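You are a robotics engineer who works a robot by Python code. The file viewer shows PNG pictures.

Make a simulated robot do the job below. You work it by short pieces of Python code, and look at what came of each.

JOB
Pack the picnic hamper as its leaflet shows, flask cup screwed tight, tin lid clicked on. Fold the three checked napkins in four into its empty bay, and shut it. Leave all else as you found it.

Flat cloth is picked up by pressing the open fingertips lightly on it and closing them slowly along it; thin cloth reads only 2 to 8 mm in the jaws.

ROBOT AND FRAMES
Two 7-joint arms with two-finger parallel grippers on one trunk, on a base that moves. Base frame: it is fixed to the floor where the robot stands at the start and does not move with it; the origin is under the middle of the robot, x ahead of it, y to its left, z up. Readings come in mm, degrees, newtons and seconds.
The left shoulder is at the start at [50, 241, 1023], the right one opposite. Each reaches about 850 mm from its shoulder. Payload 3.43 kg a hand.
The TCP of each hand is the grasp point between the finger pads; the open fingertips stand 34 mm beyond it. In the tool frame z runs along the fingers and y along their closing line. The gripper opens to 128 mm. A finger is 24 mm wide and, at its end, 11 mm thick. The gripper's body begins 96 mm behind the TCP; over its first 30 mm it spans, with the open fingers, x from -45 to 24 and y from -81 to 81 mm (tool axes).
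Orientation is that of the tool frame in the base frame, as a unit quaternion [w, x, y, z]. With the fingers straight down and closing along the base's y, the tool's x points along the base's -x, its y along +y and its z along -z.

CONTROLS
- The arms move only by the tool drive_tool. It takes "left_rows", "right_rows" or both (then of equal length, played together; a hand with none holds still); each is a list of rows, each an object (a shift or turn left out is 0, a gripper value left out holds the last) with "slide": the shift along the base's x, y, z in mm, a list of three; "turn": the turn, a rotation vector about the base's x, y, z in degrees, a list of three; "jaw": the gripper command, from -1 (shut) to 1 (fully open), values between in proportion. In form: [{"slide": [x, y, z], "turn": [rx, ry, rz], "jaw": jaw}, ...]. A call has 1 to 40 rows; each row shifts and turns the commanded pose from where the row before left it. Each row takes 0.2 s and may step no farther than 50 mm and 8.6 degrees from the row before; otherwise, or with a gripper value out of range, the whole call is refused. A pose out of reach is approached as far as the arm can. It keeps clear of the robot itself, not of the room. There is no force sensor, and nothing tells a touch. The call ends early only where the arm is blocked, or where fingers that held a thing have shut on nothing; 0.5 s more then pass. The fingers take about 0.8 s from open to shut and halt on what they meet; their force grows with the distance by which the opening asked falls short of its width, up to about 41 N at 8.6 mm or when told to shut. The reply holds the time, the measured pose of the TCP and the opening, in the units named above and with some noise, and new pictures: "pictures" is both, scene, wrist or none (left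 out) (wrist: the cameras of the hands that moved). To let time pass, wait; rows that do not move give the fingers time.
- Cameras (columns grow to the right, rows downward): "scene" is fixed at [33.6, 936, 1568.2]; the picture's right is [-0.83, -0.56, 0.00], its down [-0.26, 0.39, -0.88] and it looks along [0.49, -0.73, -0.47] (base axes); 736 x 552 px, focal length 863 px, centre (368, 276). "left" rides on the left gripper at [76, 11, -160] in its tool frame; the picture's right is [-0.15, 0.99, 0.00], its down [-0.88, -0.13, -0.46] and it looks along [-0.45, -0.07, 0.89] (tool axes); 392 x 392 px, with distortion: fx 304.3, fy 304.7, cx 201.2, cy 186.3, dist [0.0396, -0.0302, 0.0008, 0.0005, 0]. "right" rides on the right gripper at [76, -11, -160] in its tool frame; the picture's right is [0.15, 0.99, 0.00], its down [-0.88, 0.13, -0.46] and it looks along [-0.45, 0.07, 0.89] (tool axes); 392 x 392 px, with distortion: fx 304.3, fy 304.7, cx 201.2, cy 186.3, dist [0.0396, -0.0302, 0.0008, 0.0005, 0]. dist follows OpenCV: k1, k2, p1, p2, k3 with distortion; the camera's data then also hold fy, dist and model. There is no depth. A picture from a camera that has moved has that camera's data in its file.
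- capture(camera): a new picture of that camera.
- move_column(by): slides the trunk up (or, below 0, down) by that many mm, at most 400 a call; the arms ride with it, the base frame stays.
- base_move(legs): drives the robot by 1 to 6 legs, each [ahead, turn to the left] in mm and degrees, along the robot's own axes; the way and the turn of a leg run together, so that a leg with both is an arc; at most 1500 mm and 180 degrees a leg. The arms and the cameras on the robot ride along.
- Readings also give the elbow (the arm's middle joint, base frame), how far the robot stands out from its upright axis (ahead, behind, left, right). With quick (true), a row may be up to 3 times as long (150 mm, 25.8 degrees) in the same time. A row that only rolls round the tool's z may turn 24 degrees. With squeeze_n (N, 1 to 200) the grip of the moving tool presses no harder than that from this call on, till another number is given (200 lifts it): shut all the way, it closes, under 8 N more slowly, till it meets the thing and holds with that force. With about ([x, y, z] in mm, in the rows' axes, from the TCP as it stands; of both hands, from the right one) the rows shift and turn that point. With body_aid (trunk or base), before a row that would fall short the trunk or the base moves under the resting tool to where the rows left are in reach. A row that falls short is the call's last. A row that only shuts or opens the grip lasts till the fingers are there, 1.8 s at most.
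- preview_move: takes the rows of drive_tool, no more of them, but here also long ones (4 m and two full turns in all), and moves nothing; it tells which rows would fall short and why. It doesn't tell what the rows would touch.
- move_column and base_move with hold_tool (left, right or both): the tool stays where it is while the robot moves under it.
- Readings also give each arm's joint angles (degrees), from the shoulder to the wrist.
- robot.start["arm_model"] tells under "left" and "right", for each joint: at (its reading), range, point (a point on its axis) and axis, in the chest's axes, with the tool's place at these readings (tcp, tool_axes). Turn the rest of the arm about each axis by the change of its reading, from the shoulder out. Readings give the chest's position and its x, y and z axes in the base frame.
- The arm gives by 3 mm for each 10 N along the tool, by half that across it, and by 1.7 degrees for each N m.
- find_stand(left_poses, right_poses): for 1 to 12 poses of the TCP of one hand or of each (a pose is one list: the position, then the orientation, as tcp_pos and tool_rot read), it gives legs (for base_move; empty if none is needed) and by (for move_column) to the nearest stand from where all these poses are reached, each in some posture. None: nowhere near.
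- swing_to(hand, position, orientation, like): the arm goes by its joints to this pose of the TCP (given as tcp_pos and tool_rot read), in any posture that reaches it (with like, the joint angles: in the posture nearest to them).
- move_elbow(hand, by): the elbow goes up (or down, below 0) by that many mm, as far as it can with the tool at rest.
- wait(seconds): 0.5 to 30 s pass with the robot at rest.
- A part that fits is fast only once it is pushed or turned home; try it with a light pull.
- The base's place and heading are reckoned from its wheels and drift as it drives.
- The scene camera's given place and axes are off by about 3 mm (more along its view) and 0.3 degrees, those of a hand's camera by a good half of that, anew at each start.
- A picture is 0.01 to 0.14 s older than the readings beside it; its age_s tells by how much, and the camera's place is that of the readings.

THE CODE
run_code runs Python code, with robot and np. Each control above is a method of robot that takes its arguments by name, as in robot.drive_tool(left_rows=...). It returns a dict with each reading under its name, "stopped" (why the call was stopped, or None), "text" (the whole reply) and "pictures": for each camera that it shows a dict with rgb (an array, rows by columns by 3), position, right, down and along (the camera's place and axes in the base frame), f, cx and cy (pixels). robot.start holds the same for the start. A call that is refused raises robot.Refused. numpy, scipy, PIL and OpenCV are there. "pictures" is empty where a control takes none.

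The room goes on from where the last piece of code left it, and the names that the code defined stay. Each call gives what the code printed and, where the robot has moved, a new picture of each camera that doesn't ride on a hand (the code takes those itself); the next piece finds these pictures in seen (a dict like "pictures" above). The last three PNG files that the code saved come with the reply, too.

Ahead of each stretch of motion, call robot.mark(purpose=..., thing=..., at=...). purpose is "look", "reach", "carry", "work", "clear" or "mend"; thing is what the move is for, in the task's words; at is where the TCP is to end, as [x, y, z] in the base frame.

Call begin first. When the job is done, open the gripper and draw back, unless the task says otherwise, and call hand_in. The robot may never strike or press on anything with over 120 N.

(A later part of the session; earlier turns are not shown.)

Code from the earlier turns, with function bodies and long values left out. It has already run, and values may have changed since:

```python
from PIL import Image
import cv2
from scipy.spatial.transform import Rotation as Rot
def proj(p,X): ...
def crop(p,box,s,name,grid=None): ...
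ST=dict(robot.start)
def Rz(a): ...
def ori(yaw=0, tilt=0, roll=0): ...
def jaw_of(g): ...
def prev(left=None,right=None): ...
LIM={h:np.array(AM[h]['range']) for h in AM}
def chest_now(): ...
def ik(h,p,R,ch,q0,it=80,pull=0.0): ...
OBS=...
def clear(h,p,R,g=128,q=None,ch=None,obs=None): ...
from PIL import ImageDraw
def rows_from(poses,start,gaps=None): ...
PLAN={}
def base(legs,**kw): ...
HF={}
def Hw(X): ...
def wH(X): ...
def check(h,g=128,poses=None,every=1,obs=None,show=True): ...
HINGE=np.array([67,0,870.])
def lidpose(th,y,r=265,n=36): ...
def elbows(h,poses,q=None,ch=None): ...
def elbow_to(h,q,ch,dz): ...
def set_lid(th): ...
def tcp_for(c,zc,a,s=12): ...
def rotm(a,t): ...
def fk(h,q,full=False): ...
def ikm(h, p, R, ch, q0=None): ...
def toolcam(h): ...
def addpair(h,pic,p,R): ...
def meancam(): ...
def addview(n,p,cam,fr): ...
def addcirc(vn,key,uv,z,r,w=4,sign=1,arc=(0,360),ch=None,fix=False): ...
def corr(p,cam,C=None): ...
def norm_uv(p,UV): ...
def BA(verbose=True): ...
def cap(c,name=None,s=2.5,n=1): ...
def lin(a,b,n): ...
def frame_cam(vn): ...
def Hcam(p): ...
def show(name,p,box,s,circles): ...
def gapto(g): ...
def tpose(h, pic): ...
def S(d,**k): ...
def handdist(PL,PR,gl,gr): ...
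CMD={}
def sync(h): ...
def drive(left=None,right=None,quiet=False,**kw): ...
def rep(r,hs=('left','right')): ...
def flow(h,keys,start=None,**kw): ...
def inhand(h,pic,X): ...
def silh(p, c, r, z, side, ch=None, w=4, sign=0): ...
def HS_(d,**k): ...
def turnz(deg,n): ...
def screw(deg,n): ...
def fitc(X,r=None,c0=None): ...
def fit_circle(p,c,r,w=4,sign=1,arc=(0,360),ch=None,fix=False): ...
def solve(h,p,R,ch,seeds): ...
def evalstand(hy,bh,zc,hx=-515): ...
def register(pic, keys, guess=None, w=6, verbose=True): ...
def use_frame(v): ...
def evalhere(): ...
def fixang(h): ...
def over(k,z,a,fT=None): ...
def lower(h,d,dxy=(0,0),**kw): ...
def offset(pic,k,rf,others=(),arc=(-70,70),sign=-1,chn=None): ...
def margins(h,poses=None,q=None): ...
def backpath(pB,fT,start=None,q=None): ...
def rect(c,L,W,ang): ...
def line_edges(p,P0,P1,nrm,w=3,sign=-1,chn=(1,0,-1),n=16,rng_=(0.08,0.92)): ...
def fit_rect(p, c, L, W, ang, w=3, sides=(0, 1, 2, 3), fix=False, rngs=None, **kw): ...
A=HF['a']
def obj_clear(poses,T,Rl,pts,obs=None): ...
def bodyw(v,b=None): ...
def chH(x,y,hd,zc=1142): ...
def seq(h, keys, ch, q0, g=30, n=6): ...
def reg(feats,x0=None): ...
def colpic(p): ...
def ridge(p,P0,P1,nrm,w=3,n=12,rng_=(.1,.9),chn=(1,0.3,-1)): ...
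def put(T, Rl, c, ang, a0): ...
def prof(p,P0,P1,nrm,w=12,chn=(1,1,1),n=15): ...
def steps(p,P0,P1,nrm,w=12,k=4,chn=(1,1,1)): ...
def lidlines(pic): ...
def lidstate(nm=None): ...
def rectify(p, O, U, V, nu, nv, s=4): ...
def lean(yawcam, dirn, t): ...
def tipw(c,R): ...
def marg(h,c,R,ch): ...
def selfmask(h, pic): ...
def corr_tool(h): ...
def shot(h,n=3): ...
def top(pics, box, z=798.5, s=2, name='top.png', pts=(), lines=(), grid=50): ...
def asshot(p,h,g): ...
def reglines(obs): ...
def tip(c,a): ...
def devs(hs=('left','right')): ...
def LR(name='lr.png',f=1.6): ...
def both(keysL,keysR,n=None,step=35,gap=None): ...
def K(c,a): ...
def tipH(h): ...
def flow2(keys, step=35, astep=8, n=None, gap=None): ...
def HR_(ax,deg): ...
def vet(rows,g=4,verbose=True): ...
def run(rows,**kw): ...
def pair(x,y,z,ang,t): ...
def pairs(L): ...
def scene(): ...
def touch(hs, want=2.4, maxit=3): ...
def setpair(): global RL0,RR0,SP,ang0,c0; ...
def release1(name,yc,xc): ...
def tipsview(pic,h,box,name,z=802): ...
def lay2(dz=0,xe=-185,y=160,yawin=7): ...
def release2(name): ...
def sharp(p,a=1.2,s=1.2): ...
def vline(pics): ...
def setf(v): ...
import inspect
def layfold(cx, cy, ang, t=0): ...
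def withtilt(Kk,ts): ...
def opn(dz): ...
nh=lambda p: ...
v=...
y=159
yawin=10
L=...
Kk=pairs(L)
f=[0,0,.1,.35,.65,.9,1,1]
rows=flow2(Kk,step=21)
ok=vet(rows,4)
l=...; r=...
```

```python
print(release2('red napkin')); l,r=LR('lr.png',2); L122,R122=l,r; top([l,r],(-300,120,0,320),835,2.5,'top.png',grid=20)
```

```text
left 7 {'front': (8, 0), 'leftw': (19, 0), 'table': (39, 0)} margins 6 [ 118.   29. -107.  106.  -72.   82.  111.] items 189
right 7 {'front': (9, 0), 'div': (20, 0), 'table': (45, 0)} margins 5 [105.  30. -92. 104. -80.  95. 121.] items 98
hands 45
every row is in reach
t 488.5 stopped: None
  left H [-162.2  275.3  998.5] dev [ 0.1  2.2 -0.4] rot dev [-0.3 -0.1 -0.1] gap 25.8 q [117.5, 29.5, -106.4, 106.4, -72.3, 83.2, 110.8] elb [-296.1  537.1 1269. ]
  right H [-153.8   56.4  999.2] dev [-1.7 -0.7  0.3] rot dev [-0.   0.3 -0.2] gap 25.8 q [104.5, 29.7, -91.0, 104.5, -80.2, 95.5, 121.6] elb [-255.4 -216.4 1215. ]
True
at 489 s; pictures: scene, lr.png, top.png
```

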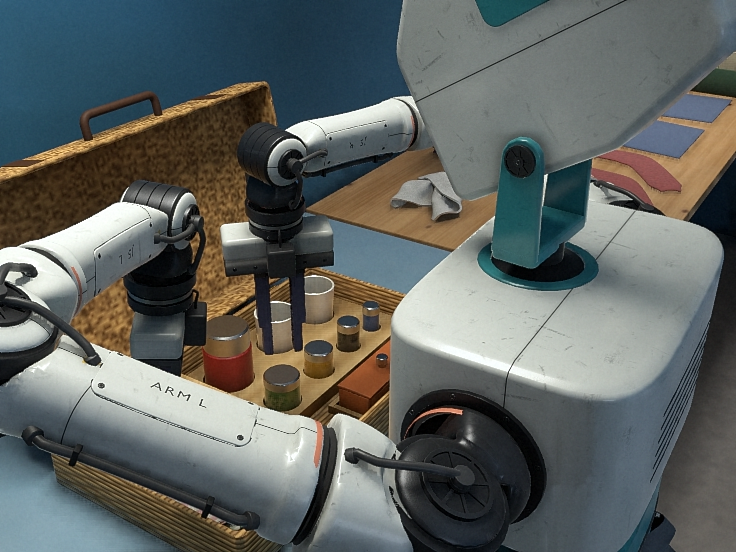

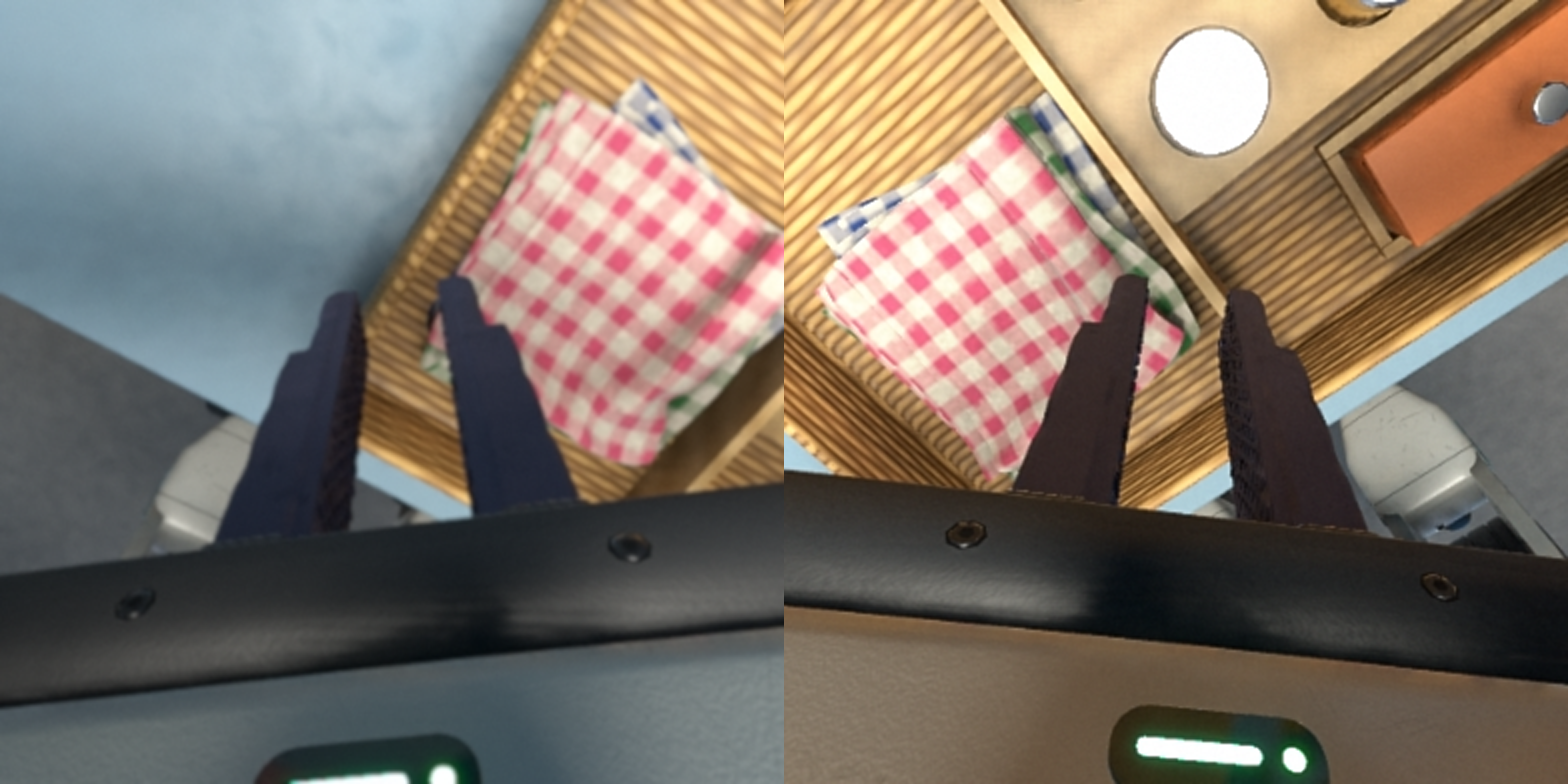

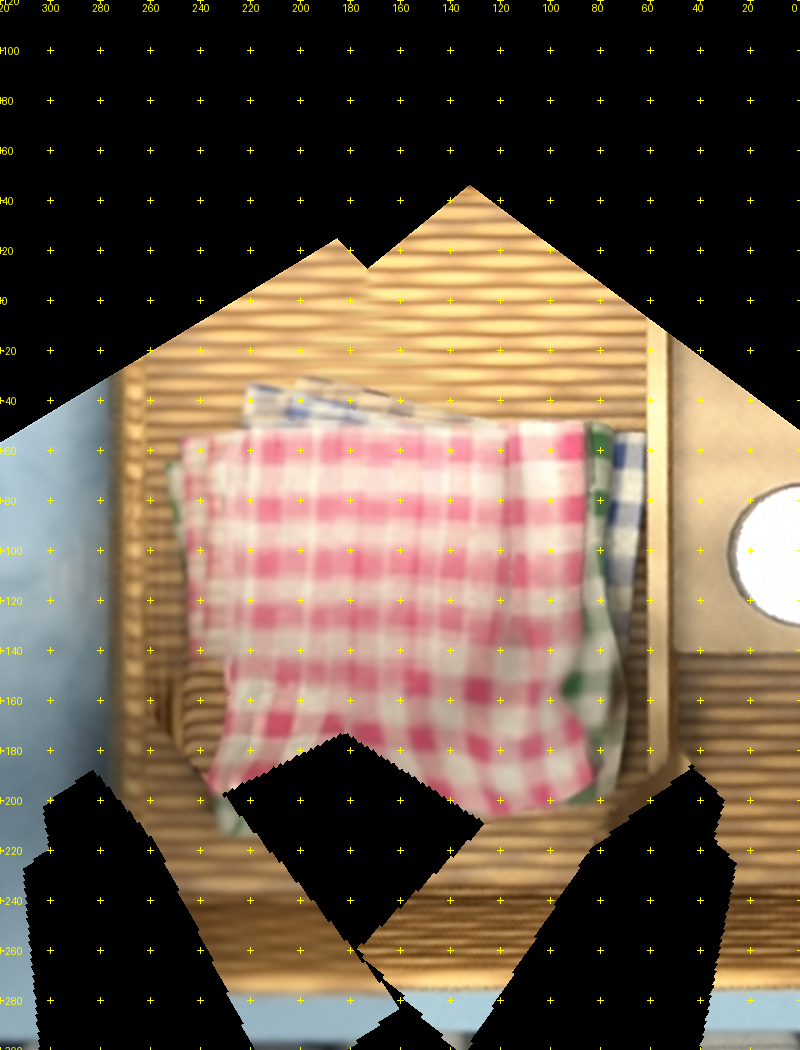

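```python
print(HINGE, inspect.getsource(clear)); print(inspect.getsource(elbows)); print(LIM['left'].tolist()); print(list(OBS))
def lidkey(th,ytip,r=275,n=34):
    p,a=lidpose(th,ytip+34,r,n); R=ori(*a); return wH(p+34*R[:,2]),R
def trial(bx,by,hd,zc,verbose=True):
    ch=chH(bx,by,hd,zc); q=np.array(ST['left_joint angles']); 
    # present pose carried with the base
    x0,y0,h0=ST['robot x, y, heading']; w=Hw([bx,by,0]); Q=Rz(hd+A-h0); p,R=CMD['left']; p=Q@(p-[x0,y0,0])+[w[0],w[1],zc-1146]; R=Q@R
    sv=CMD['left']; CMD['left']=(p,R)
    flow2({'left':[([-20,260,1060],ori(A-30,30,180)),lidkey(101.5,340),lidkey(101.5,253)]},step=40); P=list(PLAN['left']); n1=len(P); CMD['left']=sv
    ths=[101.5]*n1+list(np.linspace(101.5,2.5,15)[1:])
    for th in ths[n1:]: c,R=lidkey(th,253); P.append((Hw(c)-34*R[:,2],R))
    c,R=lidkey(2.5,330); P.append((Hw(c)-34*R[:,2],R)); ths.append(0)
    ms=[];cl={}
    for (p,R),th in zip(P,ths):
        q,e=ik('left',p,R,ch,q); ms.append(round(float(np.minimum(q-LIM['left'][:,0],LIM['left'][:,1]-q).min())) if e<1 else -round(e))
        set_lid(th)
        for k,v in clear('left',p,R,68,q,ch,None).items(): cl[k]=min(cl.get(k,999),v)
    set_lid(101.5)
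    print((bx,by,hd,zc),ms,q.round(),{k:v for k,v in cl.items() if v<80})
for a in [(-530,140,-23,1146),(-530,140,-23,1022),(-530,146,-10,1146),(-589,151,1.5,1146),(-545,140,-30,1146)]: trial(*a)
```

```text
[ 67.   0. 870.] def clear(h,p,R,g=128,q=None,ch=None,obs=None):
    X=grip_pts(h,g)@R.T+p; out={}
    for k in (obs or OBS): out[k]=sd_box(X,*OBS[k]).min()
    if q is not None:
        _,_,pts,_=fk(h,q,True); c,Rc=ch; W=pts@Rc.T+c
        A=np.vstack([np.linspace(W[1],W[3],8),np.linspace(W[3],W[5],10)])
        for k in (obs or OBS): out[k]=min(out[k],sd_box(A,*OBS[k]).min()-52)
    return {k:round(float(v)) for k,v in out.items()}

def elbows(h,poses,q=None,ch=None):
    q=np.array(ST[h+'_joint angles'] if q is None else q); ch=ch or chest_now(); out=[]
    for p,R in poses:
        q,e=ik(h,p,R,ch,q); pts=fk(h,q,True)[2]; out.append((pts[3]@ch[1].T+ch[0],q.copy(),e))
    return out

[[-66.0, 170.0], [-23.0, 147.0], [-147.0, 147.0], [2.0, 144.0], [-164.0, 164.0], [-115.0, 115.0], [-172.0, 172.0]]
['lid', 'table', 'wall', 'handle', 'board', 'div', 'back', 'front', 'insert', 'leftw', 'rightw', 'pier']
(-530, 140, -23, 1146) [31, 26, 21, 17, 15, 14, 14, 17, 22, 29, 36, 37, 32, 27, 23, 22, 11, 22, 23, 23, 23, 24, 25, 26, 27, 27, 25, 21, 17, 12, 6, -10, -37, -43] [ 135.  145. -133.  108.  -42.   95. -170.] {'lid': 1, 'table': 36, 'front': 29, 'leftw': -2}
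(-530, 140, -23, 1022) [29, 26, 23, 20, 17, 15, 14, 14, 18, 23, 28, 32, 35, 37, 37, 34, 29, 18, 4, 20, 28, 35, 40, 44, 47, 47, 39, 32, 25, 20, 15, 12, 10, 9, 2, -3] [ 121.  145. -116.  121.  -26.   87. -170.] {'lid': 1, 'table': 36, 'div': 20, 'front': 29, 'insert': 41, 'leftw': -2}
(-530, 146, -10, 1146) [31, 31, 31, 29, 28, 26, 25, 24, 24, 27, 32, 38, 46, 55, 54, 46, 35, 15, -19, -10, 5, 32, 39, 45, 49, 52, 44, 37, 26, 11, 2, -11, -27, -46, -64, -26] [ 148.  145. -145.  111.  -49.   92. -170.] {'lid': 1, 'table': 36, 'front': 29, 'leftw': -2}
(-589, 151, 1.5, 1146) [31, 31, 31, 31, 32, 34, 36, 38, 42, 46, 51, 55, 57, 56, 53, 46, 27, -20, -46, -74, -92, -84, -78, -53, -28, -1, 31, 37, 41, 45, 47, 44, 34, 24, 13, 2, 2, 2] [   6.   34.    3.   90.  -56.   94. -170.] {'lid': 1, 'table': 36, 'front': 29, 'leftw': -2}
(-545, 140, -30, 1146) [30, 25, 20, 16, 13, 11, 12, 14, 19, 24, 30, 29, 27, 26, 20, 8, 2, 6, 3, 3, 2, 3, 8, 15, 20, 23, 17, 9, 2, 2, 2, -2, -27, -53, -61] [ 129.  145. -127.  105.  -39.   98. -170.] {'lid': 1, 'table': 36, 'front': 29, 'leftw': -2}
at 489 s; pictures: none, as the robot has not moved
```

```python
def lidkey(th,ytip,r=275,n=34,psi=0,flip=False):
    t=np.radians(th); er=np.array([-np.cos(t),0,np.sin(t)]); en=np.array([np.sin(t),0,np.cos(t)])
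    c=HINGE+r*er+n*en+[0,ytip,0]
    z=np.cos(np.radians(psi))*np.array([0,-1.,0])-np.sin(np.radians(psi))*er   # psi>0: fingers point towards the hinge
    x=np.cos(np.radians(psi))*er-np.sin(np.radians(psi))*np.array([0,1.,0])
    if flip: x=-x
    return c,HF['R']@np.c_[x,np.cross(z,x),z]
p,a=lidpose(60,287); print(np.abs(ori(*a)-lidkey(60,253)[1]).max())
def trial(bx,by,hd,zc,psi0=0,psi1=0,flip=False,verbose=True):
    ch=chH(bx,by,hd,zc); q=np.array(ST['left_joint angles'])
    x0,y0,h0=ST['robot x, y, heading']; w=Hw([bx,by,0]); Q=Rz(hd+A-h0); p,R=CMD['left']; p=Q@(p-[x0,y0,0])+[w[0],w[1],zc-1146]; R=Q@R
    sv=CMD['left']; CMD['left']=(p,R)
    flow2({'left':[lidkey(101.5,340,psi=psi0,flip=flip),lidkey(101.5,253,psi=psi0,flip=flip)]},step=70,astep=15); P=list(PLAN['left']); n1=len(P); CMD['left']=sv
    for th in np.linspace(101.5,2.5,11)[1:]: c,R=lidkey(th,253,psi=psi1+(psi0-psi1)*th/101.5,flip=flip); P.append((Hw(c)-34*R[:,2],R))
    c,R=lidkey(2.5,300,psi=psi1,flip=flip); P.append((Hw(c)-34*R[:,2],R))
    ms=[]
    for (p,R) in P:
        q,e=ik('left',p,R,ch,q); m=np.minimum(q-LIM['left'][:,0],LIM['left'][:,1]-q); ms.append(round(float(m.min())) if e<1 else -round(e))
        if e>8 and not verbose: return -99,ms,q
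    if verbose: print((bx,by,hd,zc,psi0,psi1,flip),ms,q.round())
    return min(ms),ms,q
import time,itertools; t0=time.time(); res=[]
for by,hd in [(140,-23),(150,-10),(250,-20),(330,-20),(250,-35)]:
  for zc in (1146,1050,980):
    for psi0,psi1 in [(0,0),(-15,0),(-15,-25),(-15,25)]:
        if time.time()-t0>50: break
        m,ms,q=trial(-535,by,hd,zc,psi0,psi1,False,False); res.append((m,by,hd,zc,psi0,psi1,q.round()))
res.sort(key=lambda x:-x[0]); print(len(res),time.time()-t0)
for x in res[:15]: print(x)
```

```text
2.7755575615628914e-16
60 2.2057948112487793
(3, 250, -35, 980, -15, -25, array([ 150.,  144., -127.,  129.,  -34.,   89., -146.]))
(2, 140, -23, 980, -15, 0, array([ 127.,  145., -112.,  128.,  -26.,   82., -159.]))
(2, 140, -23, 980, -15, -25, array([ 134.,  121., -128.,  113.,  -17.,   94., -168.]))
(2, 250, -20, 1146, -15, -25, array([ -12.,   32.,   12.,  106.,  -54.,   96., -170.]))
(2, 250, -20, 1050, -15, -25, array([ -15.,   56.,   10.,  117.,  -33.,   78., -170.]))
(2, 250, -20, 980, -15, -25, array([ -18.,   70.,   17.,  122.,  -20.,   71., -170.]))
(2, 330, -20, 1146, 0, 0, array([ -30.,   28.,    7.,  128.,  -66.,   59., -170.]))
(2, 330, -20, 1146, -15, 0, array([ -30.,   28.,    7.,  128.,  -66.,   59., -170.]))
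(2, 330, -20, 1146, -15, -25, array([  -5.,   34.,   -4.,  108.,  -57.,   81., -170.]))
(2, 330, -20, 1050, -15, 0, array([ -34.,   59.,   10.,  141.,  -43.,   33., -170.]))
(2, 330, -20, 1050, -15, -25, array([   4.,   58.,  -15.,  119.,  -35.,   62., -170.]))
(2, 330, -20, 980, -15, -25, array([  18.,   70.,  -23.,  124.,  -21.,   55., -170.]))
(-5, 330, -20, 1050, 0, 0, array([ -34.,   59.,   10.,  141.,  -43.,   33., -170.]))
(-7, 140, -23, 1050, 0, 0, array([ 126.,  145., -124.,  123.,  -32.,   83., -170.]))
(-7, 140, -23, 1050, -15, 0, array([ 126.,  145., -124.,  123.,  -32.,   83., -170.]))
at 489 s; pictures: none, as the robot has not moved
```

```python
t0=time.time(); res=[]
for by,hd in [(140,-23),(146,-10),(150,0),(220,-15),(300,-20),(250,-35),(380,-30)]:
  for zc in (1146,1080,1020,960):
    for psi0,psi1 in [(0,0),(-15,0),(-15,-25),(0,-25),(-15,-40),(-15,25)]:
      for flip in (False,True):
        if time.time()-t0>50: break
        m,ms,q=trial(-535,by,hd,zc,psi0,psi1,flip,False); res.append((m,by,hd,zc,psi0,psi1,flip,q.round().tolist()))
res.sort(key=lambda x:-x[0]); print(len(res),time.time()-t0)
for x in res[:25]: print(x)
```

```text
336 10.140514612197876
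(34, 380, -30, 1146, -15, -40, True, [44.0, 66.0, -78.0, 101.0, -10.0, 65.0, -27.0])
(31, 300, -20, 1146, -15, -25, True, [35.0, 73.0, -72.0, 107.0, -8.0, 61.0, -31.0])
(31, 300, -20, 1146, -15, -40, True, [42.0, 62.0, -72.0, 95.0, -17.0, 77.0, -21.0])
(31, 380, -30, 1080, -15, -40, True, [49.0, 71.0, -74.0, 110.0, -9.0, 62.0, -19.0])
(28, 300, -20, 1080, -15, -40, True, [47.0, 67.0, -69.0, 103.0, -15.0, 75.0, -14.0])
(28, 380, -30, 1020, -15, -40, True, [52.0, 75.0, -69.0, 115.0, -8.0, 61.0, -10.0])
(27, 300, -20, 1146, 0, -25, True, [36.0, 73.0, -73.0, 107.0, -8.0, 61.0, -31.0])
(26, 300, -20, 1080, -15, -25, True, [41.0, 79.0, -70.0, 116.0, -6.0, 59.0, -24.0])
(26, 300, -20, 1020, -15, -40, True, [51.0, 70.0, -65.0, 108.0, -12.0, 74.0, -6.0])
(26, 380, -30, 1146, -15, -25, True, [36.0, 75.0, -78.0, 114.0, 1.0, 48.0, -41.0])
(26, 380, -30, 960, -15, -40, True, [56.0, 77.0, -62.0, 118.0, -7.0, 60.0, -0.0])
(23, 250, -35, 1020, -15, -40, True, [100.0, 107.0, -120.0, 117.0, -8.0, 83.0, -15.0])
(22, 300, -20, 1080, 0, -25, True, [43.0, 79.0, -72.0, 116.0, -6.0, 59.0, -24.0])
(22, 300, -20, 960, -15, -40, True, [56.0, 72.0, -59.0, 112.0, -9.0, 73.0, 3.0])
(22, 250, -35, 1146, -15, -40, True, [77.0, 89.0, -125.0, 103.0, -2.0, 81.0, -46.0])
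(22, 250, -35, 1080, -15, -40, True, [91.0, 100.0, -125.0, 112.0, -7.0, 81.0, -30.0])
(21, 300, -20, 1020, -15, -25, True, [47.0, 84.0, -67.0, 121.0, -4.0, 58.0, -15.0])
(21, 380, -30, 1146, 0, -25, True, [34.0, 75.0, -76.0, 114.0, 1.0, 48.0, -40.0])
(20, 250, -35, 960, -15, -40, True, [107.0, 110.0, -113.0, 120.0, -6.0, 84.0, -1.0])
(20, 380, -30, 1080, -15, -25, True, [42.0, 82.0, -75.0, 123.0, 2.0, 45.0, -32.0])
(19, 300, -20, 1020, 0, -25, True, [50.0, 84.0, -70.0, 121.0, -3.0, 58.0, -16.0])
(19, 300, -20, 960, -15, -25, True, [54.0, 86.0, -63.0, 125.0, -2.0, 57.0, -6.0])
(18, 220, -15, 1146, -15, 0, True, [38.0, 90.0, -90.0, 119.0, 15.0, 53.0, -58.0])
(18, 220, -15, 1146, -15, -25, True, [38.0, 75.0, -74.0, 101.0, -9.0, 74.0, -31.0])
(18, 220, -15, 1146, -15, -40, True, [43.0, 64.0, -71.0, 89.0, -18.0, 89.0, -22.0])
at 489 s; pictures: none, as the robot has not moved
```

```python
res=[]
for by,hd in [(152,1.5),(150,-5),(147,-10),(145,-15),(142,-20),(140,-25)]:
  for zc in (1146,1080):
    for psi0,psi1 in [(0,0),(-15,0),(-15,-15),(-15,-25),(-25,-25),(-25,0),(-35,-15)]:
        m,ms,q=trial(-533,by,hd,zc,psi0,psi1,True,False); res.append((m,by,hd,zc,psi0,psi1,q.round().tolist(),ms))
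res.sort(key=lambda x:-x[0])
for x in res[:16]: print(x)
```

```text
(9, 140, -25, 1080, -25, -25, [73.0, 105.0, -111.0, 107.0, -4.0, 88.0, -34.0], [33, 31, 28, 23, 18, 13, 9, 9, 16, 28, 39, 39, 38, 37, 35, 33, 32, 31, 31, 31, 32, 27])
(9, 140, -25, 1080, -25, 0, [91.0, 131.0, -125.0, 121.0, -10.0, 73.0, -28.0], [33, 31, 28, 23, 18, 13, 9, 9, 16, 28, 39, 39, 40, 41, 43, 36, 28, 22, 17, 16, 17, 16])
(8, 140, -25, 1146, -15, -15, [73.0, 103.0, -126.0, 104.0, 1.0, 81.0, -50.0], [33, 32, 29, 26, 21, 16, 11, 8, 10, 22, 34, 37, 39, 39, 39, 39, 35, 31, 30, 28, 21, 21])
(8, 140, -25, 1146, -15, -25, [66.0, 95.0, -116.0, 98.0, -2.0, 87.0, -48.0], [33, 32, 29, 26, 21, 16, 11, 8, 10, 22, 34, 37, 38, 37, 36, 34, 33, 32, 32, 34, 31, 28])
(8, 140, -25, 1080, -15, 0, [99.0, 136.0, -127.0, 121.0, -16.0, 75.0, -20.0], [32, 30, 27, 23, 18, 13, 9, 8, 13, 25, 37, 40, 43, 45, 42, 33, 26, 20, 16, 15, 14, 11])
(8, 140, -25, 1080, -15, -15, [89.0, 116.0, -122.0, 112.0, -8.0, 82.0, -29.0], [32, 30, 27, 23, 18, 13, 9, 8, 13, 25, 37, 40, 42, 43, 43, 37, 31, 27, 25, 24, 23, 25])
(8, 140, -25, 1080, -15, -25, [81.0, 106.0, -117.0, 107.0, -6.0, 89.0, -32.0], [32, 30, 27, 23, 18, 13, 9, 8, 13, 25, 37, 40, 42, 41, 40, 38, 35, 32, 30, 30, 30, 26])
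(7, 142, -20, 1080, -25, -25, [59.0, 97.0, -95.0, 105.0, -3.0, 87.0, -34.0], [32, 31, 27, 23, 17, 11, 7, 7, 15, 28, 39, 40, 39, 38, 37, 35, 34, 33, 33, 33, 34, 28])
(7, 142, -20, 1080, -25, 0, [75.0, 117.0, -117.0, 121.0, 1.0, 69.0, -38.0], [32, 31, 27, 23, 17, 11, 7, 7, 15, 28, 39, 40, 41, 43, 44, 38, 30, 24, 19, 17, 18, 23])
(7, 140, -25, 1080, -35, -15, [72.0, 113.0, -113.0, 112.0, -2.0, 82.0, -37.0], [33, 32, 29, 25, 20, 14, 9, 7, 10, 19, 29, 38, 36, 35, 34, 33, 33, 33, 32, 28, 26, 26, 32])
(6, 142, -20, 1080, -35, -15, [58.0, 104.0, -99.0, 111.0, 2.0, 79.0, -38.0], [33, 32, 29, 25, 19, 13, 8, 6, 10, 20, 31, 40, 38, 37, 36, 35, 35, 35, 34, 30, 28, 28, 33])
(6, 140, -25, 1146, -25, -25, [58.0, 95.0, -109.0, 98.0, -1.0, 87.0, -49.0], [33, 33, 30, 26, 21, 14, 9, 6, 11, 22, 33, 33, 33, 31, 30, 29, 28, 29, 30, 33, 36, 28])
(6, 140, -25, 1146, -25, 0, [78.0, 115.0, -134.0, 112.0, 4.0, 71.0, -53.0], [33, 33, 30, 26, 21, 14, 9, 6, 11, 22, 33, 34, 36, 37, 39, 38, 31, 26, 23, 23, 11, 13])
(5, 142, -20, 1146, -15, 0, [68.0, 105.0, -124.0, 112.0, 9.0, 69.0, -56.0], [33, 31, 28, 23, 18, 11, 6, 5, 19, 33, 38, 41, 44, 46, 37, 30, 25, 22, 23, 22, 23])
(5, 142, -20, 1146, -15, -15, [55.0, 95.0, -106.0, 103.0, 3.0, 79.0, -49.0], [33, 31, 28, 23, 18, 11, 6, 5, 19, 33, 37, 40, 41, 41, 41, 37, 33, 32, 33, 36, 36])
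(5, 142, -20, 1146, -15, -25, [51.0, 89.0, -97.0, 97.0, -3.0, 86.0, -44.0], [33, 31, 28, 23, 18, 11, 6, 5, 19, 33, 37, 39, 39, 38, 36, 35, 34, 34, 35, 37, 29])
at 489 s; pictures: none, as the robot has not moved
```

```python
robot.mark(purpose='reach',thing='hamper lid',at=Hw(lidkey(101.5,287)[0]).tolist())
base([[56,-20]]); sync('left'); sync('right'); fixang('left'); fixang('right')
print(wH(np.array(ST['robot x, y, heading'][:2]+[0])),ST['robot x, y, heading'][2]-A,tipH('left'),tipH('right'))
l,r=LR('lr.png',2); L123,R123=l,r
top([l,r],(-300,120,-320,320),872,1.8,'top.png',grid=20)
```

```text
t 490.1 stopped: None
  left [644.2 297.3 998.5] z [0.08, 0.03, -1.0] y [0.38, -0.92, -0.0] gap 25.8 q [117.5, 29.0, -106.4, 106.1, -72.2, 83.5, 110.9] elb [596.0, 586.0, 1270.0]
  right [586.8  86.5 999. ] z [0.04, -0.07, -1.0] y [-0.89, -0.46, -0.0] gap 25.8 q [104.4, 30.0, -90.9, 104.8, -80.4, 95.2, 121.3] elb [407.0, -144.0, 1214.0]
  base [203.0, 306.7, -15.8] chest [203.4, 308.5, 1145.3]
[-531.2  142.5    0. ] -18.256222997901425 [-88.2 114.1 965. ] [-155.1  -96.2  965. ]
at 490 s; pictures: scene, lr.png, top.png
```

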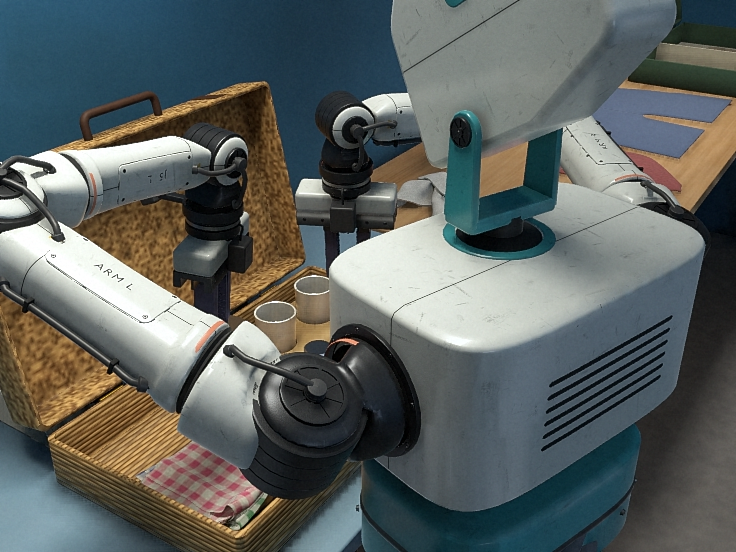

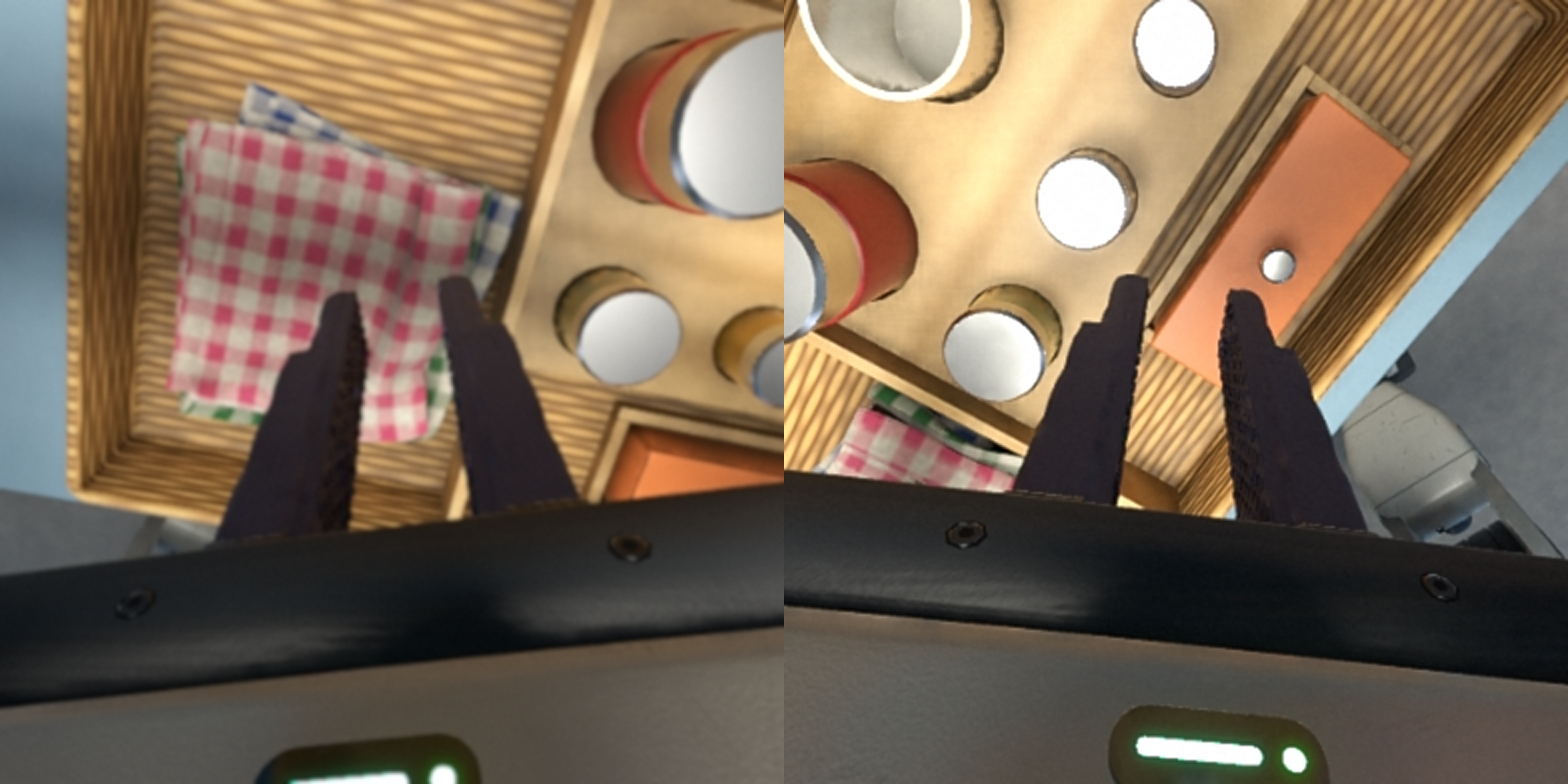

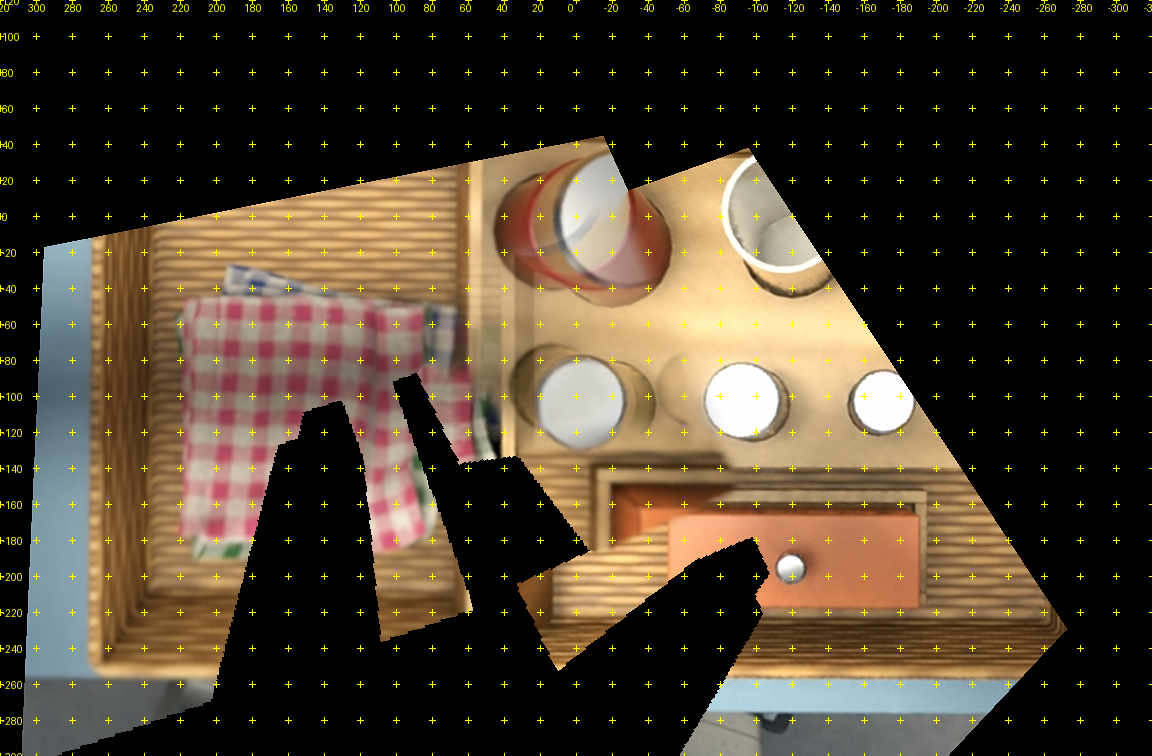

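```python
v=reglines([((-30,266.2),1,269.3),((-230,266.8),1,269.3),((-256,230),0,-257),((-256.7,-160),0,-257)]); setf(v); set_lid(101.5)
PSI=-15
pre=lidkey(101.5,335,psi=PSI,flip=True); print(pre[0].round(), pre[1].round(2))
R0=CMD['left'][1]; rv=Rot.from_matrix(pre[1]@R0.T).as_rotvec(degrees=True); print(rv,np.linalg.norm(rv))
Rf=lambda f,t=0:HR_([0,1,0],-t)@Rot.from_rotvec(rv*f,degrees=True).as_matrix()@R0
best=None
for t in (0,15,30):
  for f1,f2 in [(.2,.6),(.3,.7),(.45,.85)]:
    Kk={'left':[([-70,230,1005],Rf(f1,t*.7)),([20,350,1075],Rf(f2,t)),pre],
        'right':[([-235,-150,985],ori(A-66,4,180)),([-330,-215,995],ori(A-66,2,180)),([-395,-265,1000],ori(A-66,0,180))]}
    rows=flow2(Kk,step=38,gap={'left':92,'right':128}); m=margins('left')
    print(t,f1,f2,len(rows['left']),m[0],m[1].round())
print(margins('right'))
```

```text
frame [740.6 184.1   2.3] [-0.1  0.1 -0.   0. ]
[ 155.  335. 1133.] [[-0.2  1.   0.1]
 [-0.3  0.  -1. ]
 [-0.9 -0.2  0.2]]
[-94.   70.   56.7] 130.23200588069577
0 0.2 0.6 17 [32, 31, 30, 28, 26, 23, 20, 17, 14, 12, 11, 10, 9, 8, 9, 11, 16] [ 81.  54. -95.  25.  22.  99.  94.]
0 0.3 0.7 17 [33, 34, 34, 33, 32, 31, 28, 26, 22, 19, 17, 15, 15, 14, 14, 14, 15] [ 82.  54. -99.  26.  25. 100.  93.]
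0 0.45 0.85 18 [34, 35, 36, 37, 38, 38, 38, 37, 35, 33, 30, 26, 24, 22, 22, 21, 19, 15] [  83.   53. -102.   26.   27.  100.   93.]
15 0.2 0.6 18 [32, 28, 27, 29, 32, 31, 28, 26, 23, 21, 19, 17, 15, 13, 11, 11, 12, 15] [  83.   53. -100.   25.   26.  100.   93.]
15 0.3 0.7 17 [33, 30, 29, 30, 33, 36, 34, 30, 27, 23, 21, 19, 17, 15, 14, 14, 15] [  83.   53. -103.   26.   28.  100.   93.]
15 0.45 0.85 18 [35, 32, 31, 31, 32, 33, 36, 39, 41, 38, 33, 29, 25, 22, 20, 18, 17, 15] [  84.   53. -106.   26.   31.  100.   92.]
30 0.2 0.6 19 [28, 21, 18, 19, 24, 32, 36, 34, 31, 29, 26, 23, 19, 16, 14, 12, 12, 12, 15] [  84.   53. -107.   25.   31.  100.   92.]
30 0.3 0.7 19 [31, 25, 22, 21, 23, 28, 36, 39, 35, 31, 27, 23, 20, 17, 15, 14, 13, 13, 14] [  85.   53. -109.   26.   32.  101.   92.]
30 0.45 0.85 19 [33, 28, 26, 25, 25, 26, 30, 35, 41, 41, 35, 29, 23, 19, 16, 15, 14, 14, 14] [  86.   53. -112.   26.   35.  101.   91.]
([19, 19, 18, 18, 17, 17, 16, 15, 15, 14, 13, 12, 10, 9, 8, 7, 6, 5, 4], array([113.1,  89.7, -82.3, 136.1, -66.6, 110.7,  98.5]))
at 490 s; pictures: none, as the robot has not moved
```

```python
Kk={'left':[([-70,230,1005],Rf(.45,10)),([20,350,1075],Rf(.85,12)),pre],
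    'right':[([-225,-165,972],ori(A-66,3,180)),([-315,-260,965],ori(A-66,0,180)),([-375,-325,950],ori(A-66,-4,180))]}
rows=flow2(Kk,step=38,gap={'left':92,'right':128}); ok=vet(rows,100); print(margins('left'),margins('right'))
# open the fingers on the way
for h,g1 in(('left',92),('right',128)):
    n=len(rows[h])
    for i,x in enumerate(rows[h]): x['jaw']=jaw_of(26+(g1-26)*min(1,(i+1)/(0.7*n)))
print(check('left',92),check('right',128))
```

```text
left 18 {'lid': (59, 17), 'leftw': (97, 3), 'wall': (120, 17)} margins 15 [  84.   53. -106.   26.   30.  100.   92.] items 82
right 18 {'rightw': (88, 15), 'front': (91, 14), 'insert': (138, 0)} margins 11 [105.  93. -89. 125. -77. 104.  81.] items 97
hands 97
every row is in reach
([35, 32, 31, 31, 32, 34, 36, 40, 40, 37, 33, 29, 25, 22, 21, 19, 17, 15], array([  84.3,   53.3, -106.1,   25.6,   30.3,  100.3,   92.2])) ([19, 19, 19, 19, 18, 18, 18, 17, 17, 16, 16, 15, 14, 14, 13, 12, 11, 11], array([105.2,  93.1, -89.3, 124.5, -77.4, 104.1,  81.1]))
left n 18 {'lid': (58, 17), 'table': (166, 1), 'wall': (120, 17), 'handle': (181, 0), 'board': (130, 17), 'div': (125, 0), 'back': (149, 0), 'front': (156, 1), 'insert': (147, 0), 'leftw': (98, 4), 'rightw': (376, 0), 'pier': (430, 9)} q [  84.3   53.3 -106.1   25.6   30.3  100.3   92.2]
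right n 18 {'lid': (177, 0), 'table': (152, 17), 'wall': (437, 0), 'handle': (247, 0), 'board': (261, 0), 'div': (160, 0), 'back': (175, 0), 'front': (87, 15), 'insert': (138, 0), 'leftw': (338, 0), 'rightw': (84, 16), 'pier': (1145, 0)} q [105.2  93.1 -89.3 124.5 -77.4 104.1  81.1]
{'lid': (58, 17), 'table': (166, 1), 'wall': (120, 17), 'handle': (181, 0), 'board': (130, 17), 'div': (125, 0), 'back': (149, 0), 'front': (156, 1), 'insert': (147, 0), 'leftw': (98, 4), 'rightw': (376, 0), 'pier': (430, 9)} {'lid': (177, 0), 'table': (152, 17), 'wall': (437, 0), 'handle': (247, 0), 'board': (261, 0), 'div': (160, 0), 'back': (175, 0), 'front': (87, 15), 'insert': (138, 0), 'leftw': (338, 0), 'rightw': (84, 16), 'pier': (1145, 0)}
at 490 s; pictures: scene
```

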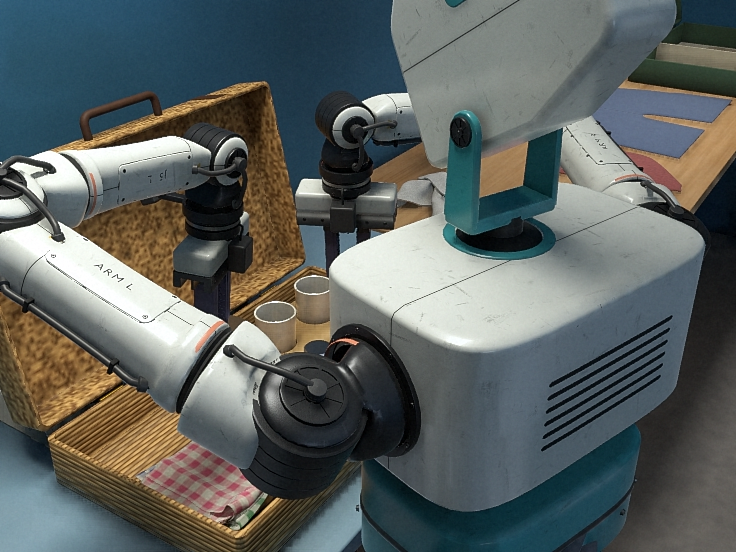

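```python
robot.mark(purpose='reach',thing='hamper lid',at=Hw(lidkey(101.5,287)[0]).tolist())
drive(rows['left'],rows['right'])
l=shot('left',5); L124=l
def lidpt(th,r,n,y):
    t=np.radians(th); return HINGE+r*np.array([-np.cos(t),0,np.sin(t)])+n*np.array([np.sin(t),0,np.cos(t)])+[0,y,0]
def lidview(p,th,y,name,rr=(100,350),nn=(-60,130),s=4):
    uu,vv=np.meshgrid(np.arange((nn[1]-nn[0])*s)/s,np.arange((rr[1]-rr[0])*s)/s); t=np.radians(th)
    X=HINGE+(rr[1]-vv)[...,None]*np.array([-np.cos(t),0,np.sin(t)])+(nn[0]+uu)[...,None]*np.array([np.sin(t),0,np.cos(t)])+[0,y,0]
    uv=proj(p,X.reshape(-1,3)).reshape(*X.shape[:2],2).astype(np.float32)
    im=Image.fromarray(cv2.remap(p['rgb'],uv[...,0],uv[...,1],cv2.INTER_CUBIC)); d=ImageDraw.Draw(im)
    for r_ in range(rr[0],rr[1]+1,20):
        d.text((2,(rr[1]-r_)*s-5),str(r_),fill=(255,255,0))
        for n_ in range(nn[0],nn[1]+1,20): u,v=(n_-nn[0])*s,(rr[1]-r_)*s; d.line([u-3,v,u+3,v],fill=(0,255,255)); d.line([u,v-3,u,v+3],fill=(0,255,255))
    for n_ in range(nn[0],nn[1]+1,20): d.text(((n_-nn[0])*s-6,2),str(n_),fill=(255,255,0))
    im.save(name)
crop(l,(0,0,392,392),2.5,'z.png',grid=20); lidview(l,101.5,275,'a.png')
```

```text
t 494.1 stopped: None
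  left H [ 154.2  367.8 1123.9] dev [ 0.8  0.  -0.2] rot dev [-0.   0.  -0.3] gap 91.8 q [83.3, 52.5, -103.3, 23.7, 28.6, 101.2, 93.2] elb [-142.5  518.2 1117. ]
  right H [-374.9 -328.4  983.5] dev [-0.9 -1.3 -0.4] rot dev [ 0.3 -0.1 -0. ] gap 127.7 q [101.3, 93.5, -85.5, 124.5, -77.2, 103.8, 80.7] elb [-656.2 -393.6 1147. ]
at 494 s; pictures: scene, z.png, a.png
```

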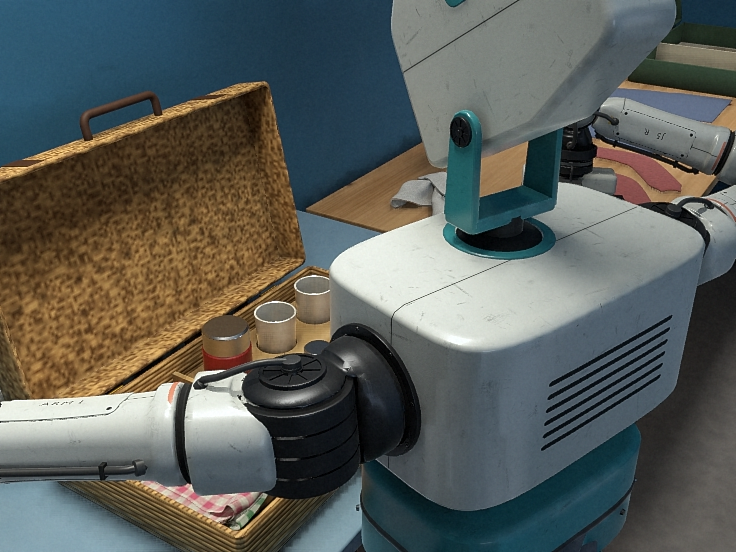

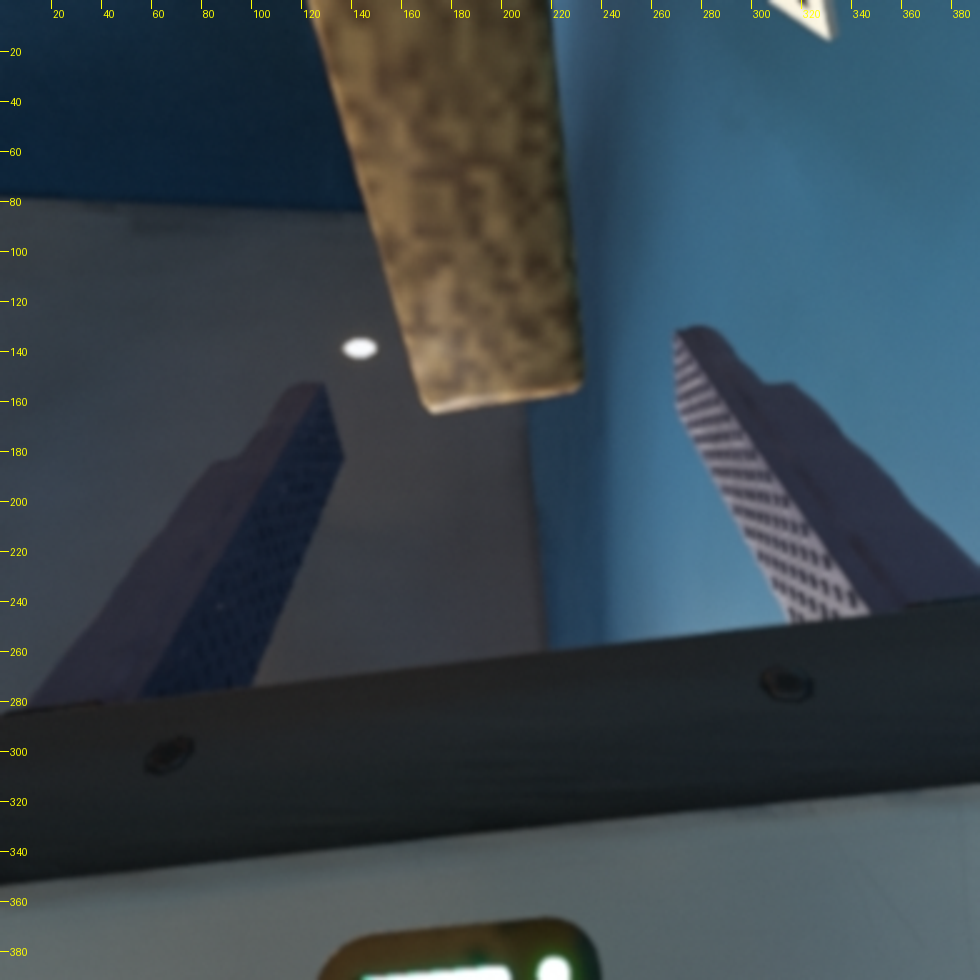

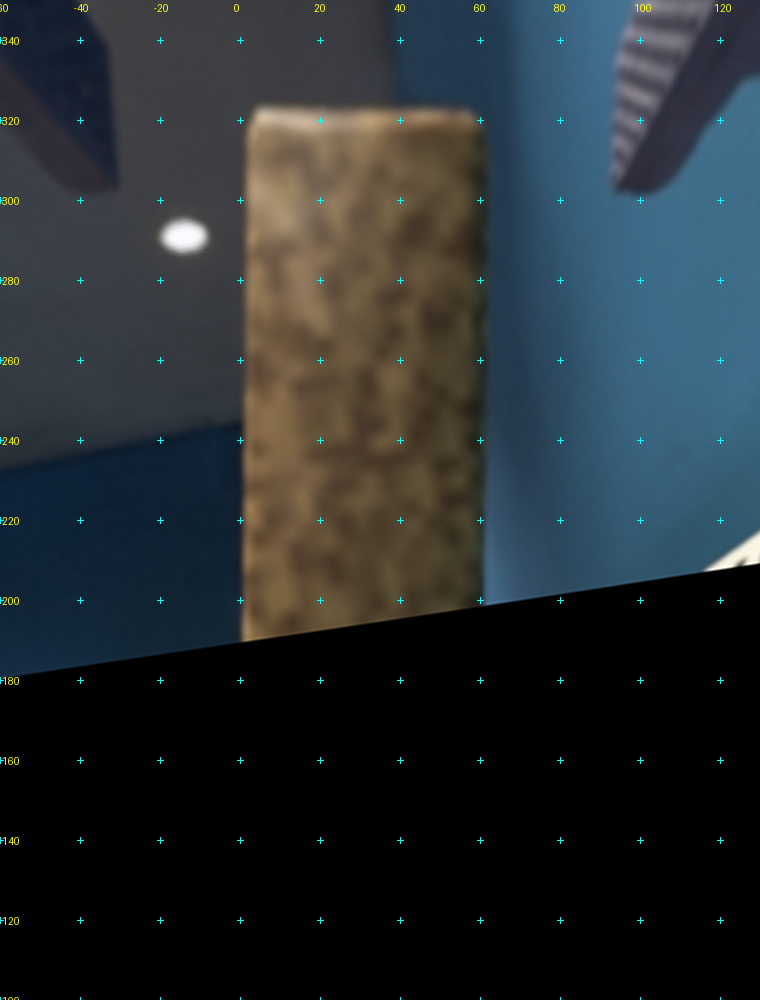

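```python
def lk(th,y): return lidkey(th,y,r=283,n=31.5,psi=PSI,flip=True)
r1=flow2({'left':[lk(101.5,290),lk(101.5,255)]},step=22,gap=92)['left']; P1=list(PLAN['left'])
r1[-2]['jaw']=jaw_of(84); r1[-1]['jaw']=jaw_of(74); r1+= [gapto(66),gapto(66)]; P1+=[P1[-1]]*2
ths=[99.5,96,91.5]+list(np.arange(86,14,-5.5))+[10.5,7.5,5.2,3.7]
P2=[]
for th in ths:
    c,R=lk(th,255+6*np.clip((45-th)/35,0,1)); P2.append((Hw(c)-34*R[:,2],R))
r2=rows_from(P2,P1[-1],[66]*len(P2)); PLAN['left']=P1+P2
print(len(r1+r2),margins('left')); print(prev(r1+r2,None)['text'][:300])
q=np.array(ST['left_joint angles']); ch=chest_now(); cl={}
for (p,R),th in zip(P1+P2,[101.5]*len(P1)+ths):
    q,e=ik('left',p,R,ch,q); set_lid(th)
    for k,v in clear('left',p,R,66,q,ch,None).items(): cl[k]=min(cl.get(k,999),v)
    cl['R lid']=min(cl.get('R lid',999),*[clear('right',*CMD['right'],128,np.array(ST['right_joint angles']),ch,None)[k] for k in('lid','handle')])
set_lid(101.5); print(cl, wH(elbows('left',PLAN['left'])[-1][0]))
```

```text
27 ([21, 25, 29, 32, 32, 32, 33, 35, 37, 39, 40, 41, 42, 42, 42, 41, 38, 35, 33, 32, 31, 31, 29, 27, 26, 25, 24], array([  74.6,   91.6, -123. ,  109.1,    2.4,   70.7,  -45.6]))
every row is in reach
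every row is in reach
{'lid': -3, 'table': 37, 'wall': 120, 'handle': 202, 'board': 95, 'div': 200, 'back': 187, 'front': 22, 'insert': 219, 'leftw': 3, 'rightw': 545, 'pier': 423, 'R lid': 48} [-305.7  652.  1132.6]
at 494 s; pictures: scene
```

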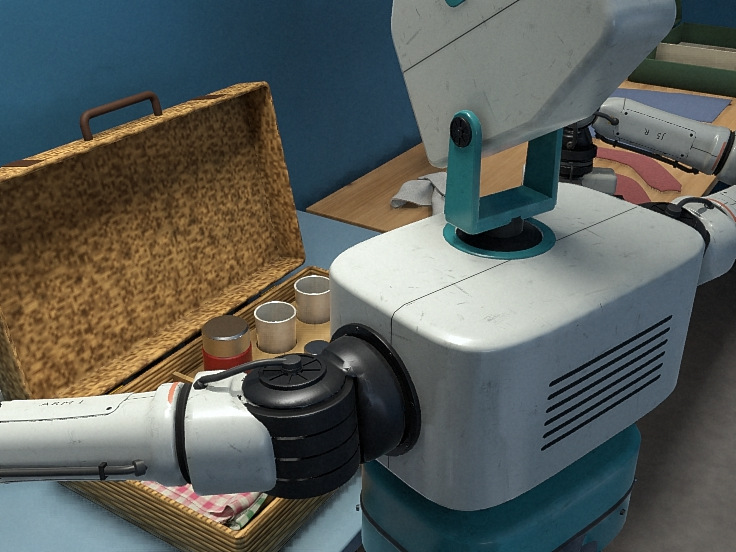

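```python
res=drive(r1,None,quiet=True)
if not res['stopped']:
    robot.mark(purpose='work',thing='hamper lid',at=P2[-1][0].tolist())
    drive(r2,None)
l=shot('left',5); L125=l; devs(('left',))
crop(l,(0,0,392,392),2.5,'z.png',grid=20); lidview(l,0,275,'a.png',rr=(140,360),nn=(-80,120))
```

```text
t 500.6 stopped: None
  left H [-203.8  294.1  919.2] dev [0.8 0.3 0.1] rot dev [ 0.1 -0.4  0.3] gap 65.5 q [74.2, 91.8, -122.5, 109.3, 2.4, 70.4, -45.9] elb [-306.2  652.  1133. ]
left tip [-212.   260.3  920. ] dev [ 1.2 -0.6  0.3] rot [-0.1 -0.4  0.3] gap 65.5
at 501 s; pictures: scene, z.png, a.png
```

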